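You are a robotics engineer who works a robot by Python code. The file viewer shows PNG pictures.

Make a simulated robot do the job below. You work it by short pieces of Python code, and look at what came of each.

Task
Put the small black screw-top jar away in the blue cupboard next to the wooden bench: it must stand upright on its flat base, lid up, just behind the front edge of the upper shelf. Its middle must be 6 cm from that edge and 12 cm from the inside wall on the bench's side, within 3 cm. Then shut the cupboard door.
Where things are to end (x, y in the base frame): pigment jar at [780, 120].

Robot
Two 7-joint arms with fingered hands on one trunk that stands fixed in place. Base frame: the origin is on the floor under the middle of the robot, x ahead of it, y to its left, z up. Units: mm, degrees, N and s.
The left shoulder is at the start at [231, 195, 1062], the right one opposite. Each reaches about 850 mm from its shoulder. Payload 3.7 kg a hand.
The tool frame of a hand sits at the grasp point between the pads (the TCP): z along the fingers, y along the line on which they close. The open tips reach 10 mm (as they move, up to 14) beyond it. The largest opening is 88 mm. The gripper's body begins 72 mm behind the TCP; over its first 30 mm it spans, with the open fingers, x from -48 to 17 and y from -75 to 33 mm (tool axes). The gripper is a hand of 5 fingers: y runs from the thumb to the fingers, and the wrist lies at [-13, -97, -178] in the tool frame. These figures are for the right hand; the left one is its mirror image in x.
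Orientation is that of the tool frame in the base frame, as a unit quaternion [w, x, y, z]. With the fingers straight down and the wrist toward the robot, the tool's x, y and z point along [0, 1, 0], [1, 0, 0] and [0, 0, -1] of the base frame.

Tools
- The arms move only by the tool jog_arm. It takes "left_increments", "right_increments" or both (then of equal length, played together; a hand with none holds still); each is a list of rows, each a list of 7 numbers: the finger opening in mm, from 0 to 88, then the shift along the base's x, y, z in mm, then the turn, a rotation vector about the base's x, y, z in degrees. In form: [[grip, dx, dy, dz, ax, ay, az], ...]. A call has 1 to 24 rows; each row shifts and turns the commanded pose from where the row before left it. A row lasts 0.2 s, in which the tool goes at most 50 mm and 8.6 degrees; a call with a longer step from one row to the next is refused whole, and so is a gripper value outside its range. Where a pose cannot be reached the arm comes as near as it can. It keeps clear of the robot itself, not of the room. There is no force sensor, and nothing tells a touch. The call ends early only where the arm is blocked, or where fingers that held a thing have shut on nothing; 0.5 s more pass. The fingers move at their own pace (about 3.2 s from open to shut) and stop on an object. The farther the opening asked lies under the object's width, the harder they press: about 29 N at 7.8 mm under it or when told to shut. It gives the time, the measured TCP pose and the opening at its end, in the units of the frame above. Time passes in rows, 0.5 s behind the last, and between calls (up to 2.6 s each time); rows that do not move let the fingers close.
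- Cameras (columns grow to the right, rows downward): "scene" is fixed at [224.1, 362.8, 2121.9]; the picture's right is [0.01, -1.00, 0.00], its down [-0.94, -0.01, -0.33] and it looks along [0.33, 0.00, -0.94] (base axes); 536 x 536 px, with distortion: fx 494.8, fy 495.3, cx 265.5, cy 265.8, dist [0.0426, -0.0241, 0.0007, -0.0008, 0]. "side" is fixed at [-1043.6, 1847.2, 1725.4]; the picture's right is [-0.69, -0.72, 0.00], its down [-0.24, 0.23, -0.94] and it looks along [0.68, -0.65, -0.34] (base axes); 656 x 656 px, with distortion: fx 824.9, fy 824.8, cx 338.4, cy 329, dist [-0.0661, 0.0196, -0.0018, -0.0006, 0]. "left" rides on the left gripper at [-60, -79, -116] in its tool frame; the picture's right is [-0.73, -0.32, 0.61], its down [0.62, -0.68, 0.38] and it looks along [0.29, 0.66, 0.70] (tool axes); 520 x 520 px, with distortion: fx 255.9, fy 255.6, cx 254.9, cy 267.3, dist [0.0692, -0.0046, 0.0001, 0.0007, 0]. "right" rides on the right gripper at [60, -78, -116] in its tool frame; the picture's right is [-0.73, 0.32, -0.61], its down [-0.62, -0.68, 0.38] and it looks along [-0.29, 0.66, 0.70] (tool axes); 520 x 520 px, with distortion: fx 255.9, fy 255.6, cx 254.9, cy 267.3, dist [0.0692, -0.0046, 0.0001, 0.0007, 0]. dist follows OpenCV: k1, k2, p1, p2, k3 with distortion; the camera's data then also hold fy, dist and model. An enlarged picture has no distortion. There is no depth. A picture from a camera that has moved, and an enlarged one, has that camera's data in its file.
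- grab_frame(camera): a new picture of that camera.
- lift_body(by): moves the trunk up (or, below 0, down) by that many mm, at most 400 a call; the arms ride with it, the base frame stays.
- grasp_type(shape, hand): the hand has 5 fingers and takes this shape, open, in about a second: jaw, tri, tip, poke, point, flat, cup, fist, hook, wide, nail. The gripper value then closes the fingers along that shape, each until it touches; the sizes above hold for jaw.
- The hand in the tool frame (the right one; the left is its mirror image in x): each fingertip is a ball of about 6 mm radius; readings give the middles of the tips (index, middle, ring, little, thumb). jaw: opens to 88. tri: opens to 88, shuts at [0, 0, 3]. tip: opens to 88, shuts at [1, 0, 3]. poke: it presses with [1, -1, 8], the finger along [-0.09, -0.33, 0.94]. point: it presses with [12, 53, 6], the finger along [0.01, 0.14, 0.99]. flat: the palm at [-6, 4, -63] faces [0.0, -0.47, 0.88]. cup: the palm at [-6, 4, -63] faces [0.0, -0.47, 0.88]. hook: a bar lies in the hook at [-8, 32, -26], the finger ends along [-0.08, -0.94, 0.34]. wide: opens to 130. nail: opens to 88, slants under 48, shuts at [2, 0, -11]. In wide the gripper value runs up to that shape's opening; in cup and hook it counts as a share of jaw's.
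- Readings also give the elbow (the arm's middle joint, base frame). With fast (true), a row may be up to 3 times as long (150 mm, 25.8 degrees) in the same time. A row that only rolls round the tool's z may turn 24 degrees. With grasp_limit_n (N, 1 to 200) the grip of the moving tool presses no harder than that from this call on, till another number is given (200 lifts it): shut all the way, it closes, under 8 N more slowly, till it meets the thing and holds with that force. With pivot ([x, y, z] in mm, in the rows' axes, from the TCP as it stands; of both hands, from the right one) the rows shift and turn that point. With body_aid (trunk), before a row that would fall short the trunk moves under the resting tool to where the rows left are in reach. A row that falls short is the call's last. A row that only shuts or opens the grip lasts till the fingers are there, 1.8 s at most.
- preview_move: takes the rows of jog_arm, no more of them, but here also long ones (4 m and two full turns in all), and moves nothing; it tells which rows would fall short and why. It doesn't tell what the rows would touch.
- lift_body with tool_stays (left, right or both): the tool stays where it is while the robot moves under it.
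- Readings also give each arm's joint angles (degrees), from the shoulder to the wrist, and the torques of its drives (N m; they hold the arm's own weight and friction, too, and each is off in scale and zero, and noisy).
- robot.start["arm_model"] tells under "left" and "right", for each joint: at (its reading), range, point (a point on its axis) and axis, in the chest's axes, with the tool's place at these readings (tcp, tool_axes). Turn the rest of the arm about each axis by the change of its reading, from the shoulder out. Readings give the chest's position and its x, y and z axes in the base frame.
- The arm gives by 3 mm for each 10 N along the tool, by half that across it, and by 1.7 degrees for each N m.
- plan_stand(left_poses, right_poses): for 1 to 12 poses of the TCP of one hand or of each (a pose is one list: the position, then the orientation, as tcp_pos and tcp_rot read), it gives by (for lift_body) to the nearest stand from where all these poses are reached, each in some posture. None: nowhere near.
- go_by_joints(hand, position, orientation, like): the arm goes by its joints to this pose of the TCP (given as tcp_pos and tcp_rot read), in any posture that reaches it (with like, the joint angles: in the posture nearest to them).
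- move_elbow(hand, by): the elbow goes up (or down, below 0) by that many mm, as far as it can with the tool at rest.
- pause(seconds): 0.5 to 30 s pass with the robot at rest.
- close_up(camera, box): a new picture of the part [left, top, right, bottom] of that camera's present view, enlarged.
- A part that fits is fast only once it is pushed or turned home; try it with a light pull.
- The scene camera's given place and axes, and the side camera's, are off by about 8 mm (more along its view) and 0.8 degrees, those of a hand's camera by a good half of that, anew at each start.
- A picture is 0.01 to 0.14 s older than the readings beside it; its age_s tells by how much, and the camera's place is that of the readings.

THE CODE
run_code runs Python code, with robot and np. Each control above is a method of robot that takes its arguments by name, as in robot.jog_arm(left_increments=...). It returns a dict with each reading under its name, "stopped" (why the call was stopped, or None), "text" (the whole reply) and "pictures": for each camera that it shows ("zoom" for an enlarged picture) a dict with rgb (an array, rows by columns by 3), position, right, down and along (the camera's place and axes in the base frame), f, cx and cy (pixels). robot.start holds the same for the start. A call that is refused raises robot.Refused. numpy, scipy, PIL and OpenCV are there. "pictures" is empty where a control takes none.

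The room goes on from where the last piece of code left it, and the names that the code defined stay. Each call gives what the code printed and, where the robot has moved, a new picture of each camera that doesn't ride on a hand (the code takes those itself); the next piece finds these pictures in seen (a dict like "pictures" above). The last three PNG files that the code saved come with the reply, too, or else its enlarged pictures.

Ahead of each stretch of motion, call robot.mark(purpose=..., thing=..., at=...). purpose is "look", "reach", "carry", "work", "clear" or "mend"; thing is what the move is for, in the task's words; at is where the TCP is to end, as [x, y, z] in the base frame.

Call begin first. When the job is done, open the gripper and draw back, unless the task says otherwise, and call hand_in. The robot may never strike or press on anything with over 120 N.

Request:
begin()

```text
The code runs in /workdir/runs/start0.
time_s: 0.0
left_tcp_pos: [431.4, 413.7, 1252.8]
left_tcp_rot: [0.0, 0.708, 0.706, -0.001]
left_gripper_width: 87.7
left_shape: jaw
left_fingertips: [[-5.5, 48.5, 1.9], [9.3, 50.0, 3.1], [23.1, 49.7, -0.2], [36.1, 47.6, -16.0], [-0.2, -49.9, 1.1]]
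left_joint angles: [63.3, 104.1, 41.9, 102.7, 111.8, -114.7, 24.1]
left_joint torques: [2.73, 11.94, 3.53, -1.41, -0.24, 0.63, 0.08]
left_elbow: [207.2, 511.9, 1167.9]
right_tcp_pos: [597.4, -23.5, 1268.4]
right_tcp_rot: [0.0, 0.706, 0.708, 0.0]
right_gripper_width: 87.9
right_shape: jaw
right_fingertips: [[4.9, 48.2, 2.0], [-8.9, 50.1, 2.8], [-22.8, 50.4, -0.6], [-35.9, 48.0, -15.9], [0.8, -49.6, 1.0]]
right_joint angles: [165.3, 20.5, -64.9, 90.0, -89.8, 115.2, -110.4]
right_joint torques: [13.72, 1.0, 5.32, -2.93, -0.39, -0.22, -0.05]
right_elbow: [479.5, -286.0, 1263.0]
trunk travel left (down, up): [-91.0, 324.0]
chest position: [215.4, 0.8, 1074.5]
chest axes: [[0.7867, 0.0003, -0.6173], [-0.0004, 1.0, 0.0], [0.6173, 0.0002, 0.7867]]
at 0 s; pictures: scene, side
```

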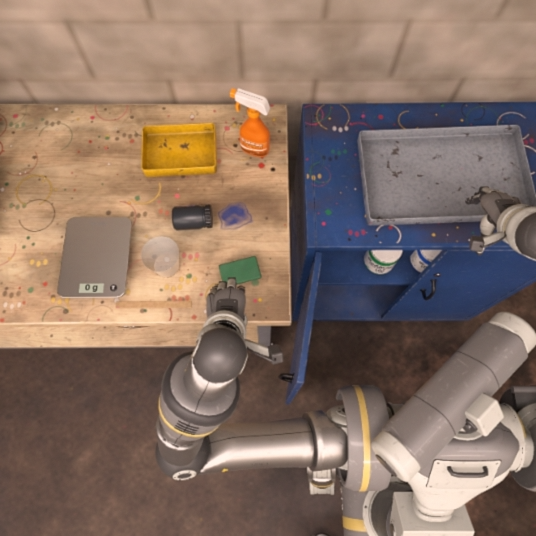

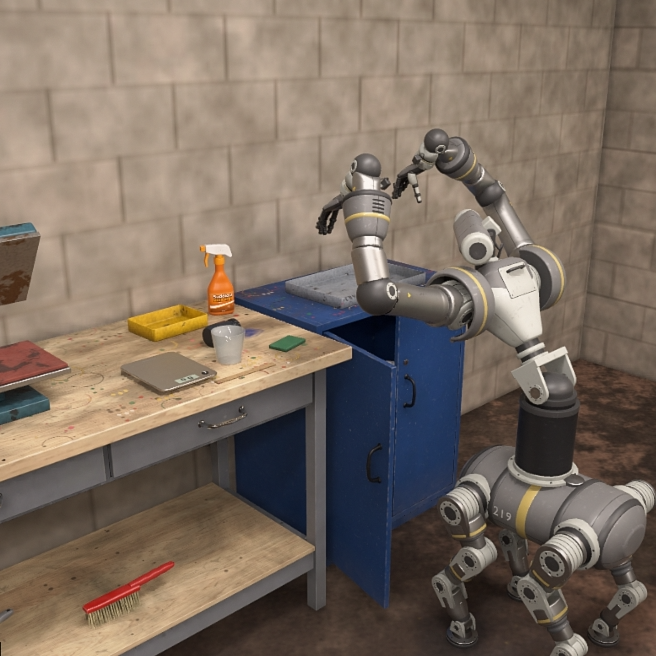

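```python
import pprint
from PIL import Image
print({k:v for k,v in robot.start.items() if k not in('pictures','text')})
for k,p in robot.start['pictures'].items():
    print(k,{a:b for a,b in p.items() if a!='rgb'})
def zoom(cam,box,name):
    r=robot.close_up(camera=cam,box=box)
    p=r['pictures']['zoom']
    Image.fromarray(p['rgb']).save(name+'.png')
    print(name,p['rgb'].shape,{a:b for a,b in p.items() if a!='rgb'})
    return p
z1=zoom('scene',[140,175,260,295],'z1')
z2=zoom('scene',[270,220,480,430],'z2')
z3=zoom('side',[175,285,285,395],'z3')
```

```text
{'stopped': None, 'time_s': 0.0, 'left_tcp_pos': [431.4, 413.7, 1252.8], 'left_tcp_rot': [0.0, 0.708, 0.706, -0.001], 'left_gripper_width': 87.7, 'left_shape': 'jaw', 'left_fingertips': [[-5.5, 48.5, 1.9], [9.3, 50.0, 3.1], [23.1, 49.7, -0.2], [36.1, 47.6, -16.0], [-0.2, -49.9, 1.1]], 'left_joint angles': [63.3, 104.1, 41.9, 102.7, 111.8, -114.7, 24.1], 'left_joint torques': [2.73, 11.94, 3.53, -1.41, -0.24, 0.63, 0.08], 'left_elbow': [207.2, 511.9, 1167.9], 'right_tcp_pos': [597.4, -23.5, 1268.4], 'right_tcp_rot': [0.0, 0.706, 0.708, 0.0], 'right_gripper_width': 87.9, 'right_shape': 'jaw', 'right_fingertips': [[4.9, 48.2, 2.0], [-8.9, 50.1, 2.8], [-22.8, 50.4, -0.6], [-35.9, 48.0, -15.9], [0.8, -49.6, 1.0]], 'right_joint angles': [165.3, 20.5, -64.9, 90.0, -89.8, 115.2, -110.4], 'right_joint torques': [13.72, 1.0, 5.32, -2.93, -0.39, -0.22, -0.05], 'right_elbow': [479.5, -286.0, 1263.0], 'trunk travel left (down, up)': [-91.0, 324.0], 'chest position': [215.4, 0.8, 1074.5], 'chest axes': [[0.7867, 0.0003, -0.6173], [-0.0004, 1.0, 0.0], [0.6173, 0.0002, 0.7867]], 'arm_model': {'left': {'at': [63.31, 104.11, 41.88, 102.66, 111.82, -114.66, 24.11], 'range': [[-66.0, 170.0], [-23.0, 147.0], [-147.0, 147.0], [2.0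, 144.0], [-164.0, 164.0], [-115.0, 115.0], [-172.0, 172.0]], 'point': [[20.0, 125.0, 0.0], [20.0, 195.0, 0.0], [-1.7, 291.8, 10.9], [-59.8, 512.9, 65.1], [-86.5, 503.7, 163.9], [-126.2, 426.2, 353.8], [-73.1, 426.2, 339.7]], 'axis': [[0.0, -1.0, 0.0], [0.4492, 0.0, 0.8934], [0.2177, -0.9698, -0.1095], [0.945, 0.1815, 0.2721], [0.1903, 0.3712, -0.9088], [-0.1044, -0.9128, -0.3947], [-0.9665, -0.0004, 0.2565]], 'slides': [False, False, False, False, False, False, False], 'tcp': [59.8, 413.6, 273.8], 'tool_axes': [[-0.0005, 1.0, -0.0002], [0.7865, 0.0005, 0.6176], [0.6176, 0.0002, -0.7865]]}, 'right': {'at': [165.29, 20.54, -64.89, 90.02, -89.76, 115.16, -110.45], 'range': [[-66.0, 170.0], [-23.0, 147.0], [-147.0, 147.0], [2.0, 144.0], [-164.0, 164.0], [-115.0, 115.0], [-172.0, 172.0]], 'point': [[20.0, -125.0, 0.0], [20.0, -195.0, 0.0], [43.7, -230.0, 90.4], [89.2, -286.3, 313.9], [63.9, -213.5, 381.8], [-5.0, -36.3, 468.5], [48.2, -36.3, 454.3]], 'axis': [[0.0, -1.0, 0.0], [0.9672, 0.0, -0.2539], [0.2377, -0.3509, 0.9057], [-0.9136, -0.3974, 0.0859], [-0.3299, 0.8481, 0.4147], [-0.2414, 0.3489, -0.9055], [0.9663, 0.0004, -0.2575]], 'slides': [False, False, False, False, False, False, False], 'tcp': [181.0, -23.7, 388.2], 'tool_axes': [[-0.0005, 1.0, -0.0003], [0.7871, 0.0006, 0.6168], [0.6168, 0.0, -0.7871]]}}}
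scene {'position': array([ 224.1,  362.8, 2121.9]), 'right': array([ 0.0077, -1.    ,  0.    ]), 'down': array([-0.9432, -0.0073, -0.3321]), 'along': array([ 0.3321,  0.0026, -0.9432]), 'f': 494.8, 'cx': 265.5, 'cy': 265.8, 'fy': 495.3, 'dist': array([ 0.0426, -0.0241,  0.0007, -0.0008,  0.    ]), 'model': 'radial', 'age_s': 0.092}
right {'position': array([ 518.9,   36.8, 1384.6]), 'right': array([ 0.3232, -0.7266,  0.6064]), 'down': array([-0.6806, -0.6236, -0.3845]), 'along': array([ 0.6575, -0.2884, -0.6961]), 'f': 255.9, 'cx': 254.9, 'cy': 267.3, 'fy': 255.6, 'dist': array([ 0.0692, -0.0046,  0.0001,  0.0007,  0.    ]), 'model': 'radial', 'age_s': 0.084}
left {'position': array([ 353.7,  354.9, 1368.1]), 'right': array([-0.3224, -0.726 , -0.6074]), 'down': array([-0.6825,  0.623 , -0.3822]), 'along': array([ 0.6559,  0.2914, -0.6964]), 'f': 255.9, 'cx': 254.9, 'cy': 267.3, 'fy': 255.6, 'dist': array([ 0.0692, -0.0046,  0.0001,  0.0007,  0.    ]), 'model': 'radial', 'age_s': 0.077}
side {'position': array([-1043.6,  1847.2,  1725.4]), 'right': array([-0.6939, -0.7201,  0.    ]), 'down': array([-0.2427,  0.2339, -0.9415]), 'along': array([ 0.6779, -0.6533, -0.3371]), 'f': 824.9, 'cx': 338.4, 'cy': 329.0, 'fy': 824.8, 'dist': array([-0.0661,  0.0196, -0.0018, -0.0006,  0.    ]), 'model': 'radial', 'age_s': 0.101}
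z1 (536, 536, 3) {'position': array([ 224.1,  362.8, 2121.9]), 'right': array([ 0.0077, -1.    ,  0.    ]), 'down': array([-0.9432, -0.0073, -0.3321]), 'along': array([ 0.3321,  0.0026, -0.9432]), 'f': 2215.1, 'cx': 560.1, 'cy': 405.5, 'age_s': 0.092}
z2 (536, 536, 3) {'position': array([ 224.1,  362.8, 2121.9]), 'right': array([ 0.0077, -1.    ,  0.    ]), 'down': array([-0.9432, -0.0073, -0.3321]), 'along': array([ 0.3321,  0.0026, -0.9432]), 'f': 1269.2, 'cx': -11.3, 'cy': 117.2, 'age_s': 0.092}
z3 (656, 656, 3) {'position': array([-1043.6,  1847.2,  1725.4]), 'right': array([-0.6939, -0.7201,  0.    ]), 'down': array([-0.2427,  0.2339, -0.9415]), 'along': array([ 0.6779, -0.6533, -0.3371]), 'f': 4896.2, 'cx': 972.9, 'cy': 261.8, 'age_s': 0.101}
at 0 s; pictures: z1.png, z2.png, z3.png
```

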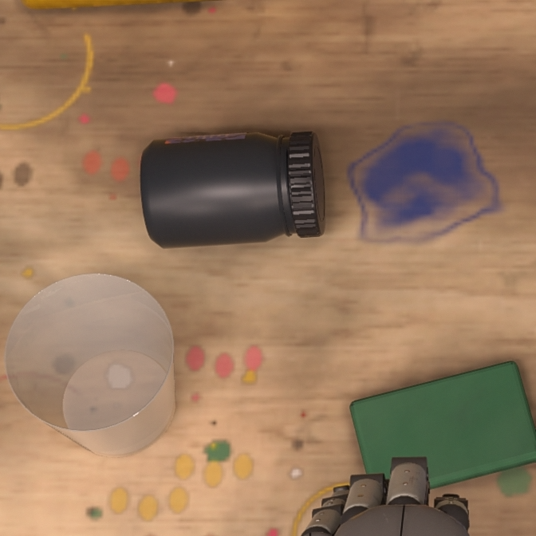

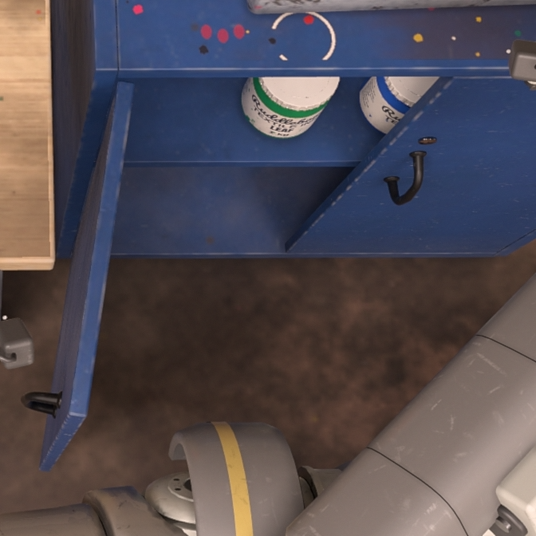

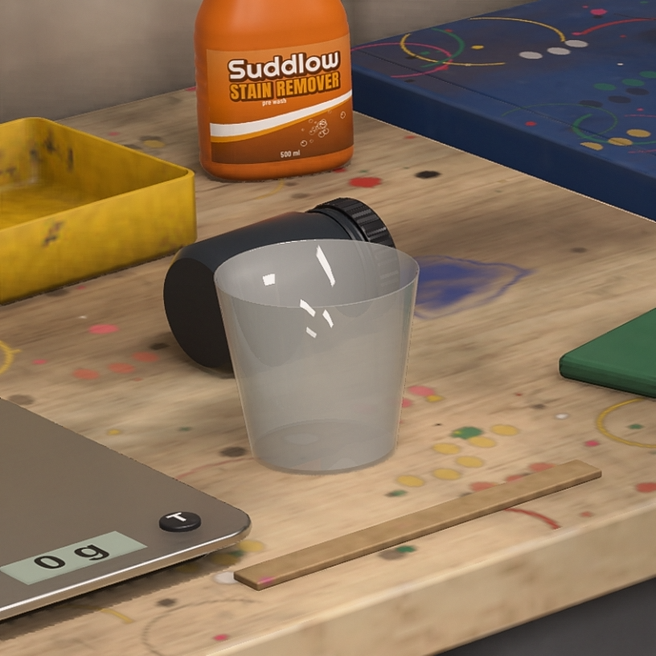

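```python
z4=zoom('side',[290,270,480,460],'z4')
for c in ['left','right']:
    Image.fromarray(robot.start['pictures'][c]['rgb']).resize((1040,1040),Image.LANCZOS).save(c+'0.png')
```

```text
z4 (656, 656, 3) {'position': array([-1043.6,  1847.2,  1725.4]), 'right': array([-0.6939, -0.7201,  0.    ]), 'down': array([-0.2427,  0.2339, -0.9415]), 'along': array([ 0.6779, -0.6533, -0.3371]), 'f': 2836.9, 'cx': 166.6, 'cy': 203.1, 'age_s': 0.101}
at 0 s; pictures: z4.png, left0.png, right0.png
```

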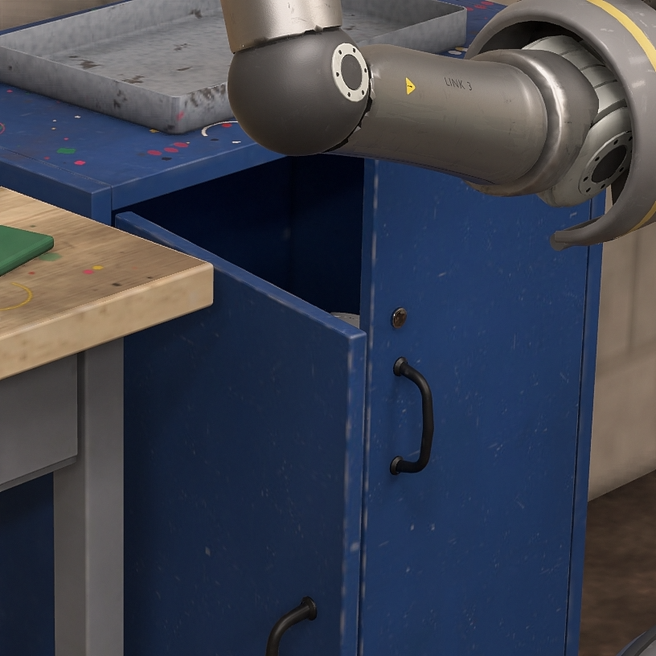

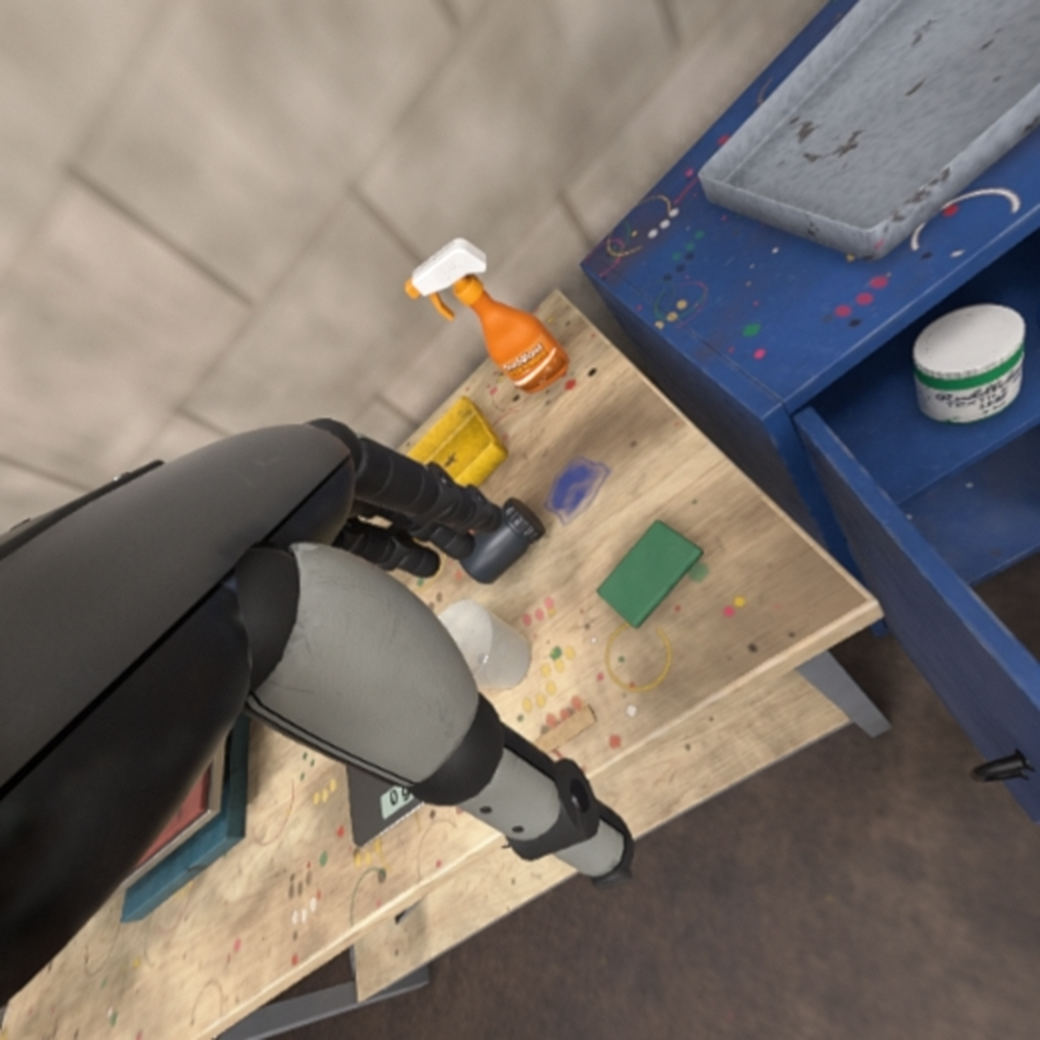

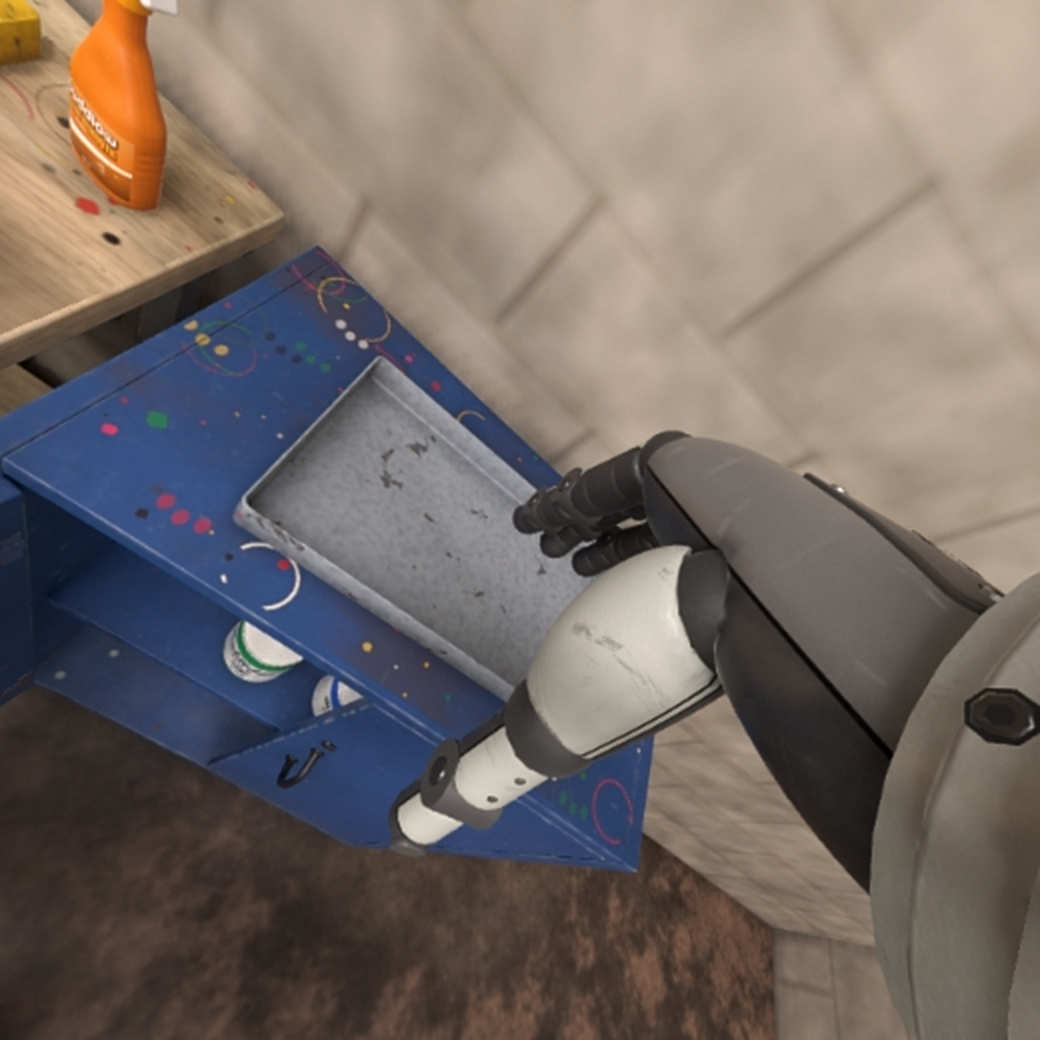

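```python
import cv2
from scipy.spatial.transform import Rotation as Rot
from scipy.optimize import least_squares
np.set_printoptions(precision=3,suppress=True,linewidth=150)
P0=robot.start['pictures']
def K(p): return np.array([[p['f'],0,p['cx']],[0,p.get('fy',p['f']),p['cy']],[0,0,1.]])
def Rm(p):
    M=np.array([p['right'],p['down'],p['along']],float).T
    U,_,V=np.linalg.svd(M); return U@V
def nrm(p,u,v):
    d=np.array(p.get('dist',np.zeros(5)),float)
    return cv2.undistortPoints(np.array([[[u,v]]],float),K(p),d)[0,0]
def ray(p,u,v):
    n=nrm(p,u,v); d=Rm(p)@np.array([n[0],n[1],1]); return np.array(p['position'],float),d/np.linalg.norm(d)
def proj(p,X):
    X=np.atleast_2d(np.array(X,float)); c=(X-p['position'])@Rm(p)
    return cv2.projectPoints(c,np.zeros(3),np.zeros(3),K(p),np.array(p.get('dist',np.zeros(5)),float))[0][:,0]
def tri(obs):
    A=np.zeros((3,3));b=np.zeros(3);rs=[ray(*o) for o in obs]
    for o,d in rs:
        M=np.eye(3)-np.outer(d,d);A+=M;b+=M@o
    X=np.linalg.solve(A,b)
    return X,[round(float(np.linalg.norm(np.cross(X-o,d))),1) for o,d in rs]
def onp(p,u,v,val,ax=2):
    o,d=ray(p,u,v); return o+d*(val-o[ax])/d[ax]
zl1=zoom('left',[220,130,420,330],'zl1')
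zr1=zoom('right',[0,80,200,280],'zr1')
zs1=zoom('scene',[200,90,400,290],'zs1')
```

```text
zl1 (520, 520, 3) {'position': array([ 353.7,  354.9, 1368.1]), 'right': array([-0.322, -0.726, -0.607]), 'down': array([-0.682,  0.623, -0.382]), 'along': array([ 0.656,  0.291, -0.696]), 'f': 674.7, 'cx': 94.4, 'cy': 355.3, 'age_s': 0.077}
zr1 (520, 520, 3) {'position': array([ 518.9,   36.8, 1384.6]), 'right': array([ 0.323, -0.727,  0.606]), 'down': array([-0.681, -0.624, -0.385]), 'along': array([ 0.657, -0.288, -0.696]), 'f': 687.0, 'cx': 655.2, 'cy': 486.0, 'age_s': 0.084}
zs1 (536, 536, 3) {'position': array([ 224.1,  362.8, 2121.9]), 'right': array([ 0.008, -1.   ,  0.   ]), 'down': array([-0.943, -0.007, -0.332]), 'along': array([ 0.332,  0.003, -0.943]), 'f': 1328.7, 'cx': 175.6, 'cy': 470.3, 'age_s': 0.092}
at 0 s; pictures: zl1.png, zr1.png, zs1.png
```

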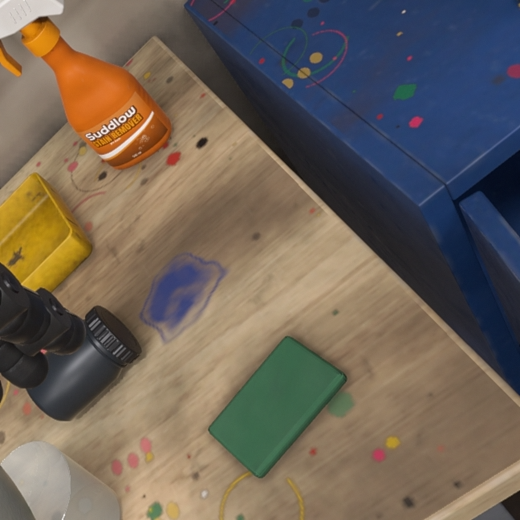

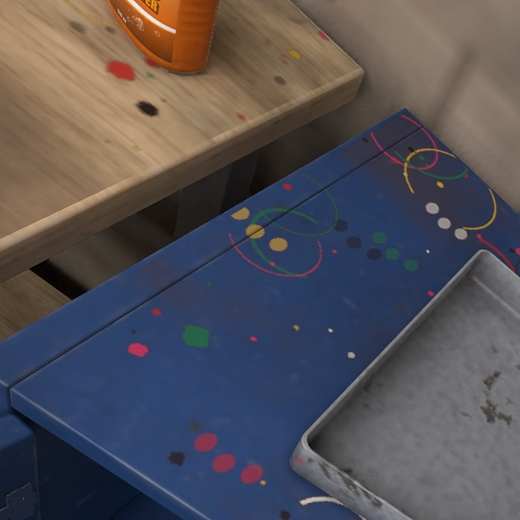

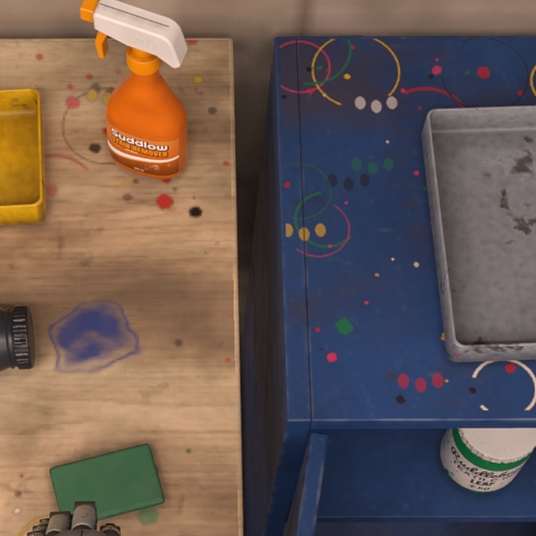

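```python
L0=P0['left'];R0=P0['right'];S0=P0['scene'];D0=P0['side']
def h(u,v): return ((u+.5)/2-.5,(v+.5)/2-.5)
obs={
'A':[('left',zl1,173,158),('right',zr1,121,70),('scene',zs1,165,202),('side',z3,365,181)],
'B':[('left',zl1,201,142),('right',zr1,147,107),('scene',zs1,195,212),('side',z3,428,174)],
'C':[('left',zl1,415,122),('right',zr1,138,349),('scene',zs1,331,357),('side',z4,80,163)],
'D':[('left',zl1,404,91),('right',zr1,196,336),('scene',zs1,344,326),('side',z4,66,150)],
'E':[('left',zl1,316,58),('right',zr1,279,245),('scene',zs1,320,230),('side',z3,636,133)],
'F':[('right',zr1,432,208),('scene',zs1,360,102),('side',z3,531,55)],
'H':[('left',zl1,154,511),('scene',z1,217,450),('side',z3,467,432)],
'I':[('left',zl1,445,185),('right',zr1,10,389),('scene',zs1,311,420),('side',z4,111,187)],
'J':[('left',L0,*h(864,299)),('right',zr1,223,463),('scene',zs1,420,384),('side',z4,170,151)],
'K':[('left',L0,*h(878,603)),('scene',z2,53,260),('side',z4,212,264)],
'doorcorner':[('scene',z2,79,416),('side',z4,358,336)],
}
cams=['left','right','scene','side']
def corr(p,c):
    q=dict(p);M=Rm(p);M2=M@Rot.from_rotvec(np.radians(c[3:])).as_matrix()
    q['position']=np.array(p['position'])+M@c[:3];q['right'],q['down'],q['along']=M2.T
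    return q
def bundle(obs):
    names=list(obs)
    X0=np.array([tri([o[1:] for o in obs[n]])[0] for n in names])
    def res(x):
        C={c:x[6*i:6*i+6] for i,c in enumerate(cams)};X=x[24:].reshape(-1,3);r=[]
        for c in cams:
            s=.55 if c in('left','right') else 1
            r+=list(C[c]/(s*np.array([5,5,8,.5,.5,.5])))
        for n,Xi in zip(names,X):
            for c,p,u,v in obs[n]:
                q=corr(p,C[c]);sig=max(1.0,p['f']/2500)
                r+=list((proj(q,Xi)[0]-[u,v])/sig)
        return np.array(r)
    s=least_squares(res,np.r_[np.zeros(24),X0.ravel()],loss='soft_l1')
    C={c:s.x[6*i:6*i+6] for i,c in enumerate(cams)}
    for c in cams: print(c,C[c])
    for n,a,b in zip(names,X0,s.x[24:].reshape(-1,3)): print(n,a.round(1),b.round(1))
    print('rms',np.sqrt(np.mean(s.fun[24:]**2)),np.abs(s.fun[24:]).max())
    return C
CC=bundle(obs)
zl2=zoom('left',[380,130,520,310],'zl2')
zr2=zoom('right',[0,215,200,415],'zr2')
zs2=zoom('scene',[295,225,425,335],'zs2')
```

```text
left [-0.767 -1.667  3.487  0.005 -0.126 -0.188]
right [-0.274  0.305 -3.728 -0.215 -0.042  0.072]
scene [ 0.904  1.981 10.536 -0.303  0.032  0.745]
side [ 1.513  0.    -4.401  0.217  0.097 -0.121]
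A [949.8 376.9 893.6] [938.2 374.4 903.4]
B [937.5 345.  893.6] [925.7 343.1 903.8]
C [772.6 208.5 890.7] [762.4 209.4 902.1]
D [806.7 194.3 891.4] [795.5 195.5 903.1]
E [918.5 214.4 890.1] [905.1 214.8 901.7]
F [1074.4  167.9  891.8] [1056.6  166.8  903.3]
H [623.3 565.2 893.9] [618.  561.3 903.2]
I [704.9 231.  889.2] [696.4 231.4 899.8]
J [743.3 120.5 889. ] [732.4 123.5 901.2]
K [503.1 301.5 888.4] [497.2 302.6 900.6]
doorcorner [362.2 277.2 859.8] [352.8 280.4 873. ]
rms 0.38585467236888843 1.2018831440263469
zl2 (520, 520, 3) {'position': array([ 353.7,  354.9, 1368.1]), 'right': array([-0.322, -0.726, -0.607]), 'down': array([-0.682,  0.623, -0.382]), 'along': array([ 0.656,  0.291, -0.696]), 'f': 760.5, 'cx': -231.2, 'cy': 395.2, 'age_s': 0.077}
zr2 (520, 520, 3) {'position': array([ 518.9,   36.8, 1384.6]), 'right': array([ 0.323, -0.727,  0.606]), 'down': array([-0.681, -0.624, -0.385]), 'along': array([ 0.657, -0.288, -0.696]), 'f': 677.7, 'cx': 650.1, 'cy': 137.7, 'age_s': 0.084}
zs2 (536, 536, 3) {'position': array([ 224.1,  362.8, 2121.9]), 'right': array([ 0.008, -1.   ,  0.   ]), 'down': array([-0.943, -0.007, -0.332]), 'along': array([ 0.332,  0.003, -0.943]), 'f': 2048.0, 'cx': -122.0, 'cy': 209.3, 'age_s': 0.092}
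at 0 s; pictures: zl2.png, zr2.png, zs2.png
```

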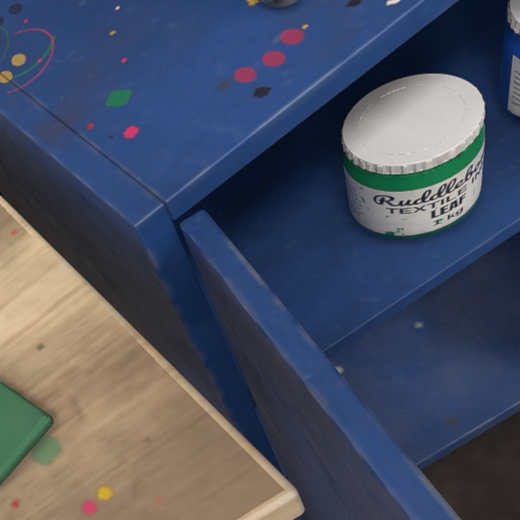

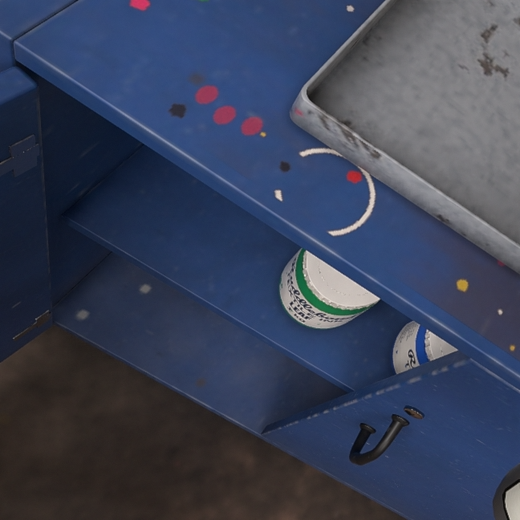

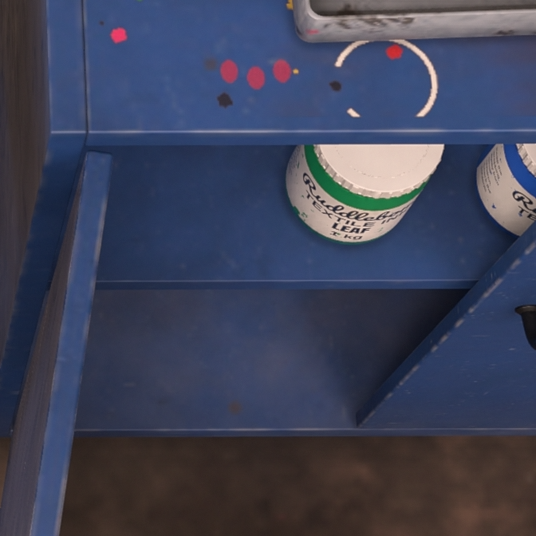

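```python
cl=lambda p:corr(p,CC['left']);cr=lambda p:corr(p,CC['right']);cs=lambda p:corr(p,CC['scene']);cd=lambda p:corr(p,CC['side'])
print('shelf corner on y=231',onp(cr(zr2),67,213,231,1))
for z in [500,540,560,580,600,620]:
    print(z,onp(cs(zs2),100,282,z),onp(cs(zs2),475,281,z),onp(cl(zl2),325,350,z),onp(cl(zl2),519,223,z),onp(cr(zr2),67,213,z),onp(cr(zr2),352,390,z))
print('LEAF',tri([(cl(zl2),448,209),(cs(zs2),349,227)]))
print('1kg',tri([(cl(zl2),447,221),(cs(zs2),346,237)]))
print('floor dot',tri([(cl(zl2),419,325),(cr(zr2),145,289)]))
print('lock',tri([(cs(z2),428,140),(cr(zr2),414,412),(cd(z4),400,317)]))
print('door hinge top',tri([(cl(zl2),203,210),(cs(zs2),111,154),(cd(z4),130,211)]),tri([(cl(zl2),182,223),(cs(zs2),86,153),(cd(z4),116,215)]))
print('door free top',tri([(cs(z2),87,417),(cd(z4),366,333)]),tri([(cs(z2),70,415),(cd(z4),351,338)]))
zj=zoom('left',[215,235,295,305],'zj')
zj2=zoom('scene',[160,185,225,250],'zj2')
zj3=zoom('side',[320,330,480,620],'zj3')
```

```text
shelf corner on y=231 [734.09  231.    473.664]
500 [719.152 183.147 500.   ] [ 718.198 -124.876  500.   ] [717.67  141.217 500.   ] [714.129 -50.256 500.   ] [727.805 225.431 500.   ] [ 723.117 -123.687  500.   ]
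540 [706.903 187.584 540.   ] [ 705.973 -112.792  540.   ] [701.043 151.103 540.   ] [697.665 -31.534 540.   ] [718.259 216.972 540.   ] [ 713.782 -116.401  540.   ]
560 [700.779 189.803 560.   ] [ 699.86 -106.75  560.  ] [692.729 156.046 560.   ] [689.433 -22.173 560.   ] [713.486 212.743 560.   ] [ 709.115 -112.757  560.   ]
580 [694.654 192.022 580.   ] [ 693.748 -100.708  580.   ] [684.416 160.989 580.   ] [681.201 -12.812 580.   ] [708.714 208.514 580.   ] [ 704.448 -109.114  580.   ]
600 [688.53  194.241 600.   ] [687.635 -94.665 600.   ] [676.102 165.931 600.   ] [672.97   -3.451 600.   ] [703.941 204.285 600.   ] [ 699.781 -105.47   600.   ]
620 [682.406 196.46  620.   ] [681.522 -88.623 620.   ] [667.788 170.874 620.   ] [664.738   5.91  620.   ] [699.168 200.056 620.   ] [ 695.114 -101.827  620.   ]
LEAF (array([758.452, -21.343, 518.411]), [1.1, 1.1])
1kg (array([759.672, -23.662, 492.372]), [0.3, 0.3])
floor dot (array([669.614, 104.864, 587.215]), [16.7, 16.7])
lock (array([ 693.153, -158.224,  670.1  ]), [0.7, 2.7, 2.0])
door hinge top (array([690.033, 213.92 , 875.272]), [0.4, 0.5, 0.1]) (array([691.456, 229.375, 875.189]), [1.1, 0.9, 0.3])
door free top (array([351.601, 272.741, 873.787]), [0.7, 0.7]) (array([353.426, 288.745, 873.456]), [0.5, 0.5])
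zj (520, 520, 3) {'position': array([ 353.7,  354.9, 1368.1]), 'right': array([-0.322, -0.726, -0.607]), 'down': array([-0.682,  0.623, -0.382]), 'along': array([ 0.656,  0.291, -0.696]), 'f': 1665.8, 'cx': 259.4, 'cy': 242.4, 'age_s': 0.077}
zj2 (536, 536, 3) {'position': array([ 224.1,  362.8, 2121.9]), 'right': array([ 0.008, -1.   ,  0.   ]), 'down': array([-0.943, -0.007, -0.332]), 'along': array([ 0.332,  0.003, -0.943]), 'f': 4088.5, 'cx': 869.9, 'cy': 665.9, 'age_s': 0.092}
zj3 (656, 656, 3) {'position': array([-1043.6,  1847.2,  1725.4]), 'right': array([-0.694, -0.72 ,  0.   ]), 'down': array([-0.243,  0.234, -0.942]), 'along': array([ 0.678, -0.653, -0.337]), 'f': 1842.7, 'cx': 188.5, 'cy': -2.3, 'age_s': 0.101}
at 0 s; pictures: zj.png, zj2.png, zj3.png
```

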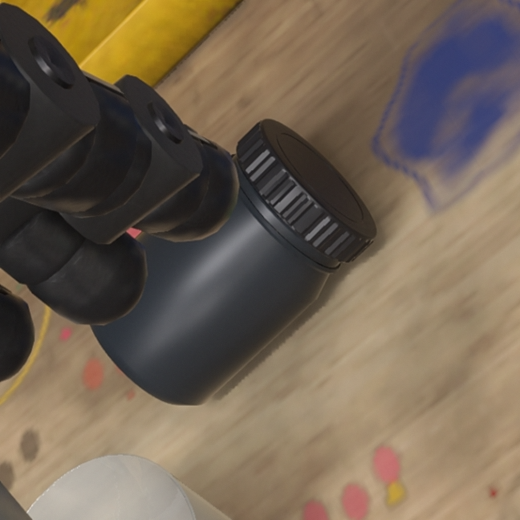

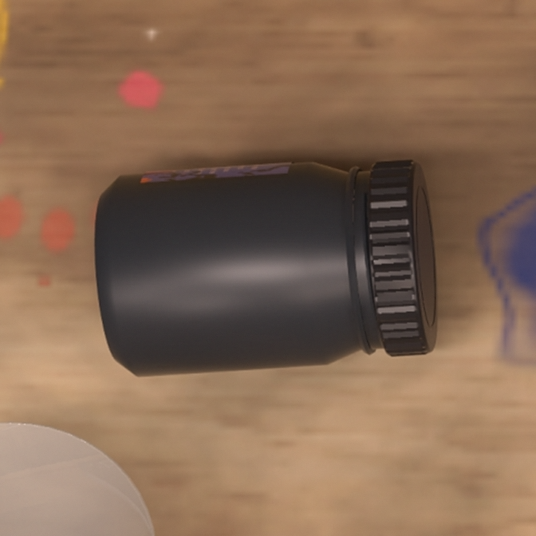

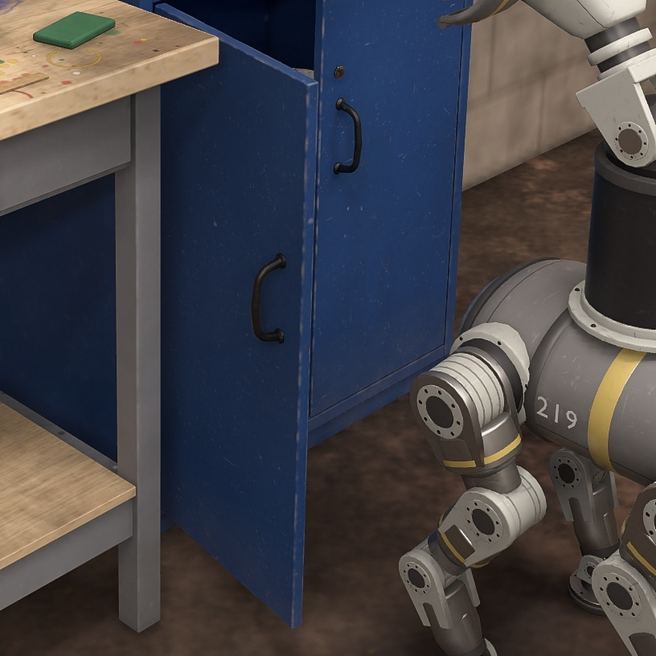

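```python
zb=902
q=cs(zj2)
for nm,uv in dict(bt=(121,176),bb=(135,376),st=(312,162),sb=(327,364),lt=(417,160),lb=(429,354),base=(95,270),lidc=(424,256)).items():
    print(nm,onp(q,*uv,zb+32))
print('lid centre',tri([(cs(zj2),424,256),(cl(zj),320,178)]))
o,d1=ray(q,220,169);o,d2=ray(q,234,370);c=onp(q,227,269,zb+32);print('dia',np.linalg.norm(d1-d2)*np.linalg.norm(c-o),c)
print('cup top',tri([(cs(z1),90,352),(cd(z3),317,272)]),'bottom',tri([(cs(z1),119,402),(cd(z3),323,447)]))
print('cup r',np.linalg.norm(onp(cs(z1),6,352,zb+80)-onp(cs(z1),174,352,zb+80))/2)
print('tub top',[onp(cl(zl2),414,119,z) for z in (560,575,590)], onp(cl(zl2),343,135,575),onp(cl(zl2),485,105,575))
print('yellow tray',onp(cs(S0),143,170,zb+40),onp(cs(S0),216,166,zb+40))
print('right door edge',onp(cs(zs2),357,420,696,0),onp(cs(z2),443,78,696,0))
print('handle',tri([(cs(z2),58,403),(cd(zj3),281,260)]))
def quat(M):
    x,y,z,w=Rot.from_matrix(M).as_quat();return [float(w),float(x),float(y),float(z)]
def mat(q): return Rot.from_quat([q[1],q[2],q[3],q[0]]).as_matrix()
def RX(a):return Rot.from_euler('x',a,degrees=True).as_matrix()
def RY(a):return Rot.from_euler('y',a,degrees=True).as_matrix()
def RZ(a):return Rot.from_euler('z',a,degrees=True).as_matrix()
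Rdown=np.array([[0,1,0],[1,0,0],[0,0,-1.]]).T
Rfw=np.array([[0,0,-1],[0,1,0],[1,0,0.]]).T
for tilt in (0,20,35):
  for yaw in (0,-20,-40):
    r=robot.plan_stand(left_poses=[[785,118,535]+quat(RZ(yaw)@RY(tilt)@Rfw)])
    print(tilt,yaw,r['text'].replace('\n',' | '))
r=robot.preview_move(left_increments=[[88,320,110,-250,0,0,0]]);print(r)
```

```text
bt [799.638 601.906 934.   ]
bb [730.557 593.714 934.   ]
st [804.163 541.303 934.   ]
sb [734.25  533.817 934.   ]
lt [804.647 507.869 934.   ]
lb [737.448 501.993 934.   ]
base [766.934 608.308 934.   ]
lidc [771.106 504.601 934.   ]
lid centre (array([770.905, 504.645, 934.34 ]), [0.1, 0.1])
dia 63.198797082741386 [767.011 566.647 934.   ]
cup top (array([647.343, 619.256, 987.531]), [0.5, 0.5]) bottom (array([648.061, 619.794, 902.917]), [0.4, 0.4])
cup r 45.77888991824029
tub top [array([835.304, -58.561, 560.   ]), array([826.418, -50.864, 575.   ]), array([817.532, -43.167, 590.   ])] [860.648  -7.495 575.   ] [793.497 -88.909 575.   ]
yellow tray [903.118 690.279 942.   ] [914.494 495.864 942.   ]
right door edge [ 696.    -113.468   97.935] [ 696.    -110.322  869.713]
handle (array([393.459, 287.32 , 618.846]), [0.8, 0.8])
0 0 by: None
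0 -20 by: None
0 -40 by: None
20 0 by: None
20 -20 by: 0.0
20 -40 by: 0.0
35 0 by: None
35 -20 by: 0.0
35 -40 by: 0.0
{'stopped': None, 'text': 'every row is in reach\nleft fingertips at the last pose, as now bent (base frame): [[800.0, 519.0, 1001.0], [801.0, 533.0, 1000.0], [801.0, 547.0, 1003.0], [799.0, 560.0, 1019.0], [701.0, 524.0, 1002.0]]', 'every row is in reach': '', 'left fingertips at the last pose, as now bent (base frame)': [[800.0, 519.0, 1001.0], [801.0, 533.0, 1000.0], [801.0, 547.0, 1003.0], [799.0, 560.0, 1019.0], [701.0, 524.0, 1002.0]], 'pictures': {}}
at 0 s; pictures: scene, side
```

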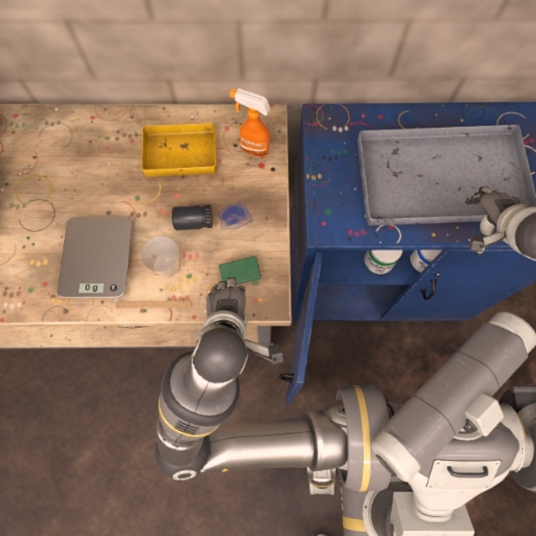

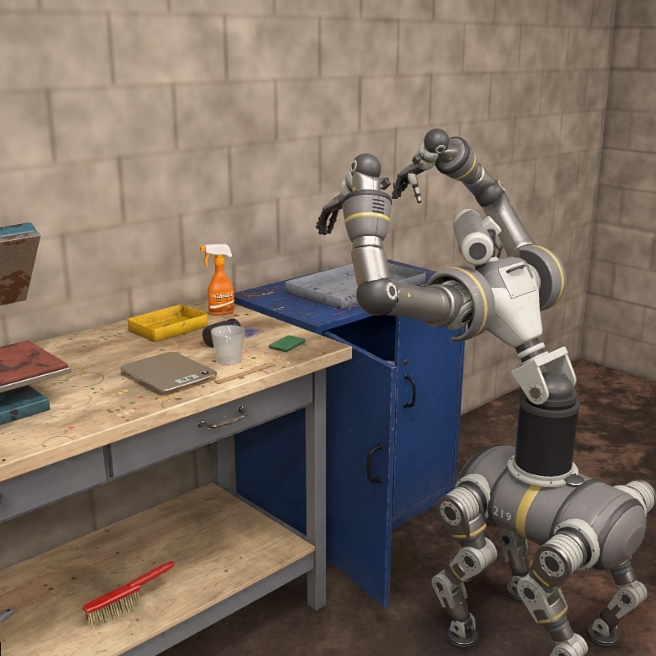

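```python
AM=robot.start['arm_model']
st=robot.start
def chest(s): return np.array(s['chest position']),np.array(s['chest axes']).T
def fk(side,q,ch):
    m=AM[side];R=np.eye(3);t=np.zeros(3);pts=[];axs=[]
    for i in range(7):
        p=np.array(m['point'][i]);a=np.array(m['axis'][i]);a=a/np.linalg.norm(a)
        pts.append(R@p+t);axs.append(R@a)
        Ri=cv2.Rodrigues(a*np.radians(q[i]-m['at'][i]))[0]
        t=R@(p-Ri@p)+t;R=R@Ri
    cp,cR=ch
    return cp+cR@(R@np.array(m['tcp'])+t),cR@R@np.array(m['tool_axes']).T,np.array(pts)@cR.T+cp,np.array(axs)@cR.T
CH=chest(st)
for s in('left','right'):
    p,R,pts,ax=fk(s,st[s+'_joint angles'],CH);print(p,R,pts,(pts[5:]-p)@R,ax[6]@R,sep='\n')
def ik(side,p,R,q0,ch,it=60):
    q=np.array(q0,float);rg=np.array(AM[side]['range'])
    for k in range(it):
        pp,RR,pts,ax=fk(side,q,ch)
        e=np.r_[(p-pp)/200,Rot.from_matrix(R@RR.T).as_rotvec()]
        if np.linalg.norm(e)<1e-3:break
        J=np.vstack([np.cross(ax,pp-pts).T/200,ax.T])
        for rep in range(3):
            dq=np.degrees(J.T@np.linalg.solve(J@J.T+1e-3*np.eye(6),e))
            bad=((q<=rg[:,0])&(dq<0))|((q>=rg[:,1])&(dq>0))
            if not bad.any():break
            J[:,bad]=0
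        q=np.clip(q+dq*min(1,15/max(1e-9,np.abs(dq).max())),rg[:,0],rg[:,1])
    return q,np.linalg.norm(e),pts
rng=np.random.default_rng(0)
def sols(side,p,R,ch,n=25):
    rg=np.array(AM[side]['range']);out=[]
    for i in range(n):
        q,e,pts=ik(side,np.array(p,float),R,rng.uniform(rg[:,0],rg[:,1]),ch)
        if e<2e-3: out.append((q,pts))
    return out
for tilt in (15,25,35):
  for yaw in (-20,-30,-40):
    S=sols('left',[785,118,535],RZ(yaw)@RY(tilt)@Rfw,CH,8)
    print(tilt,yaw,len(S))
    for q,pts in S[:4]: print('   ',q.round(),pts[3].round(),pts[5].round(),np.linalg.norm(pts[5]-pts[1]).round())
```

```text
[ 431.197  414.467 1252.844]
[[-0.001  1.    -0.   ]
 [ 1.     0.001  0.001]
 [ 0.001 -0.    -1.   ]]
[[ 231.084  125.806 1062.154]
 [ 231.056  195.806 1062.154]
 [ 220.685  292.606 1084.111]
 [ 208.368  513.711 1162.586]
 [ 248.349  504.458 1256.791]
 [ 334.335  426.859 1430.655]
 [ 367.384  426.913 1386.769]]
[[  12.676  -96.871 -177.783]
 [  12.652  -63.817 -133.901]]
[ 0.    -0.602 -0.799]
[ 597.475  -22.654 1268.191]
[[ 0.  1. -0.]
 [ 1. -0. -0.]
 [-0. -0. -1.]]
[[ 231.184 -124.194 1062.154]
 [ 231.212 -194.194 1062.154]
 [ 305.684 -229.104 1118.669]
 [ 479.477 -285.184 1266.46 ]
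 [ 501.444 -212.351 1335.471]
 [ 500.65   -35.119 1446.153]
 [ 533.751  -35.16  1402.153]]
[[ -12.532  -96.874 -177.921]
 [ -12.555  -63.761 -133.933]]
[-0.     0.602  0.799]
15 -20 6
    [  54.   -6.  -14.   42. -115.  -37. -153.] [349. 156. 752.] [587.  87. 569.] 618.0
    [  54.   -6.  -13.   43. -116.  -36. -153.] [348. 155. 752.] [587.  87. 569.] 618.0
    [  54.   -6.  -12.   43. -118.  -36. -152.] [348. 153. 752.] [587.  87. 569.] 618.0
    [  53.   -7.   -9.   43. -121.  -35. -151.] [347. 148. 752.] [587.  87. 569.] 618.0
15 -30 2
    [  54.  -18.   26.   47.  156.  -21. -102.] [343. 107. 760.] [585. 122. 569.] 612.0
    [  51.  -10.    7.   47. -164.  -21. -125.] [335. 139. 750.] [585. 122. 569.] 612.0
15 -40 6
    [ 53. -13.  23.  47. 130. -22. -75.] [343. 131. 754.] [589. 156. 569.] 611.0
    [ 53. -13.  21.  47. 134. -21. -76.] [342. 134. 753.] [589. 156. 569.] 611.0
    [ 53. -14.  24.  47. -51.  22. 106.] [344. 129. 755.] [589. 156. 569.] 611.0
    [ 66.  18. -69.  47. 100.  40.  39.] [394. 269. 780.] [589. 156. 569.] 611.0
25 -20 1
    [ 53. -23.  24.  53.  31.  16.  19.] [337.  79. 768.] [595.  84. 599.] 600.0
25 -30 5
    [ 50. -15.  12.  56.  41.   8.  18.] [324. 117. 751.] [592. 117. 599.] 593.0
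    [ 50. -18.  19.  56.  14.   7.  40.] [327. 104. 755.] [592. 117. 599.] 593.0
    [ 53. -23.  31.  56. 136.  -9. -94.] [336.  80. 767.] [592. 117. 599.] 593.0
    [  92.   15. -126.   56.  162.   63.   36.] [484. 256. 852.] [592. 117. 599.] 593.0
25 -40 4
    [ 49.  -8.   5.  57. 164.  -3. -98.] [323. 155. 743.] [595. 151. 599.] 591.0
    [  49.   -6.    2.   57. -162.   -3. -130.] [322. 162. 743.] [595. 151. 599.] 591.0
    [ 79.  23. -96.  57. 134.  47.  25.] [436. 298. 819.] [595. 151. 599.] 591.0
    [  49.   -3.   -4.   57. -117.   -5. -169.] [323. 177. 741.] [595. 151. 599.] 591.0
35 -20 6
    [ 103.    4. -147.   59. -163.   66.   36.] [521. 201. 897.] [608.  79. 627.] 588.0
    [ 67.  14. -65.  59. -36. -59. 172.] [403. 251. 781.] [608.  79. 627.] 588.0
    [ 52.  -4. -18.  59. -67. -39. 151.] [337. 166. 747.] [608.  79. 627.] 588.0
    [ 103.    4. -147.   59.   17.  -66. -144.] [521. 201. 897.] [608.  79. 627.] 588.0
35 -30 3
    [ 52. -23.  25.  62. -53.  -6.  92.] [331.  77. 766.] [604. 111. 627.] 580.0
    [ 49. -14.   7.  62. 114.  15. -58.] [321. 120. 749.] [604. 111. 627.] 580.0
    [ 50. -18.  15.  62. -64. -11. 113.] [324.  99. 756.] [604. 111. 627.] 580.0
35 -40 6
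    [ 51. -18.  21.  63.  18. -10.  24.] [328. 105. 756.] [606. 142. 627.] 577.0
    [  51.  -18.   22.   63. -160.   11. -160.] [329. 102. 757.] [606. 142. 627.] 577.0
    [ 69.  23. -71.  63. -38. -40. 171.] [403. 302. 796.] [606. 142. 627.] 577.0
    [ 66.  22. -64.  63. -40. -38. 167.] [391. 296. 787.] [606. 142. 627.] 577.0
at 0 s; pictures: none, as the robot has not moved
```

```python
from scipy.interpolate import CubicSpline,PchipInterpolator
from scipy.spatial.transform import RotationSpline,Slerp
def path(wps,step=40,astep=7,ease=True):
    Ps=np.array([w[0] for w in wps],float);Rs=Rot.from_matrix([w[1] for w in wps])
    d=[max(np.linalg.norm(Ps[i+1]-Ps[i])/step,np.degrees((Rs[i+1]*Rs[i].inv()).magnitude())/astep,1e-3) for i in range(len(wps)-1)]
    t=np.r_[0,np.cumsum(d)]
    fp=PchipInterpolator(t,Ps);fr=RotationSpline(t,Rs) if len(wps)>2 else Slerp(t,Rs)
    n=int(np.ceil(t[-1]))+(2 if ease else 0)
    v=np.ones(n)
    if ease and n>=4: v[0]=v[-1]=.35;v[1]=v[-2]=.7
    s=np.r_[0,np.cumsum(v)];s=np.clip(s/s[-1]*t[-1],0,t[-1])
    return [(fp(x),fr(x).as_matrix()) for x in s]
def rows_of(pp,grip):
    g=np.broadcast_to(grip,len(pp)-1)
    return [[float(g[i])]+[float(x) for x in np.r_[pp[i+1][0]-pp[i][0],Rot.from_matrix(pp[i+1][1]@pp[i][1].T).as_rotvec(degrees=True)]] for i in range(len(pp)-1)]
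def pose(s,side='left'): return np.array(s[side+'_tcp_pos'],float),mat(s[side+'_tcp_rot'])
def sim(pp,q,side='left',ch=None,show=True):
    out=[]
    for p,R in pp:
        q,e,pts=ik(side,p,R,q,ch or CH);out.append((q,e,pts))
        if show: print(p.round(),q.round(),'el',pts[3].round(),'wr',pts[5].round(),round(e,3))
    return out
TILT=22
Rg=RZ(3.7)@Rdown@RY(TILT)
G=np.array([768,555,931.]);PRE=G+np.array([0,-25,85])
pp=path([pose(st),([690,500,1110],Slerp([0,1],Rot.from_matrix([Rdown,Rg]))(.75).as_matrix()),(PRE,Rg)])
o=sim(pp+[(G,Rg)],st['left_joint angles'])
print(robot.preview_move(left_increments=rows_of(pp+[(G,Rg)],88))['text'])
zh=zoom('side',[300,110,580,390],'zh')
```

```text
[ 431.  414. 1253.] [  63.  104.   42.  103.  112. -115.   24.] el [ 208.  514. 1163.] wr [ 335.  427. 1431.] 0.0
[ 445.  418. 1249.] [  62.  104.   41.  102.  110. -113.   23.] el [ 211.  513. 1164.] wr [ 348.  429. 1427.] 0.0
[ 471.  426. 1241.] [  59.  105.   40.  102.  107. -109.   20.] el [ 217.  513. 1167.] wr [ 375.  432. 1419.] 0.0
[ 508.  438. 1226.] [  54.  105.   38.  101.  104. -104.   17.] el [ 225.  512. 1171.] wr [ 411.  436. 1405.] 0.0
[ 542.  449. 1210.] [ 49. 107.  36.  99. 101. -98.  15.] el [ 233.  510. 1176.] wr [ 446.  440. 1389.] 0.0
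[ 576.  460. 1192.] [ 44. 108.  34.  98.  98. -92.  13.] el [ 243.  507. 1183.] wr [ 480.  443. 1370.] 0.0
[ 608.  471. 1172.] [ 39. 110.  33.  96.  96. -86.  12.] el [ 255.  504. 1189.] wr [ 512.  447. 1350.] 0.0
[ 638.  481. 1151.] [ 33. 111.  32.  94.  94. -80.  11.] el [ 268.  500. 1196.] wr [ 543.  450. 1328.] 0.0
[ 667.  492. 1129.] [ 27. 114.  31.  91.  92. -74.  11.] el [ 284.  495. 1202.] wr [ 572.  454. 1304.] 0.0
[ 695.  502. 1106.] [ 21. 116.  31.  88.  91. -69.  10.] el [ 302.  489. 1206.] wr [ 600.  458. 1280.] 0.0
[ 720.  511. 1080.] [ 15. 118.  30.  85.  90. -63.  11.] el [ 322.  483. 1207.] wr [ 626.  462. 1252.] 0.0
[ 744.  521. 1050.] [  8. 120.  30.  82.  89. -58.  11.] el [ 343.  476. 1205.] wr [ 651.  465. 1221.] 0.0
[ 760.  527. 1027.] [  4. 122.  30.  79.  88. -54.  12.] el [ 358.  471. 1202.] wr [ 667.  468. 1197.] 0.0
[ 768.  530. 1016.] [  1. 122.  30.  78.  88. -52.  13.] el [ 367.  469. 1199.] wr [ 675.  469. 1186.] 0.0
[768. 555. 931.] [ -7. 120.  27.  78.  83. -42.  16.] el [ 374.  479. 1168.] wr [ 675.  494. 1101.] 0.0
every row is in reach
left fingertips at the last pose, as now bent (base frame): [[817.0, 554.0, 928.0], [817.0, 568.0, 932.0], [816.0, 579.0, 940.0], [814.0, 585.0, 960.0], [718.0, 552.0, 930.0]]
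zh (656, 656, 3) {'position': array([-1043.6,  1847.2,  1725.4]), 'right': array([-0.694, -0.72 ,  0.   ]), 'down': array([-0.243,  0.234, -0.942]), 'along': array([ 0.678, -0.653, -0.337]), 'f': 1915.7, 'cx': 89.3, 'cy': 513.0, 'age_s': 0.101}
at 0 s; pictures: scene, side, zh.png
```

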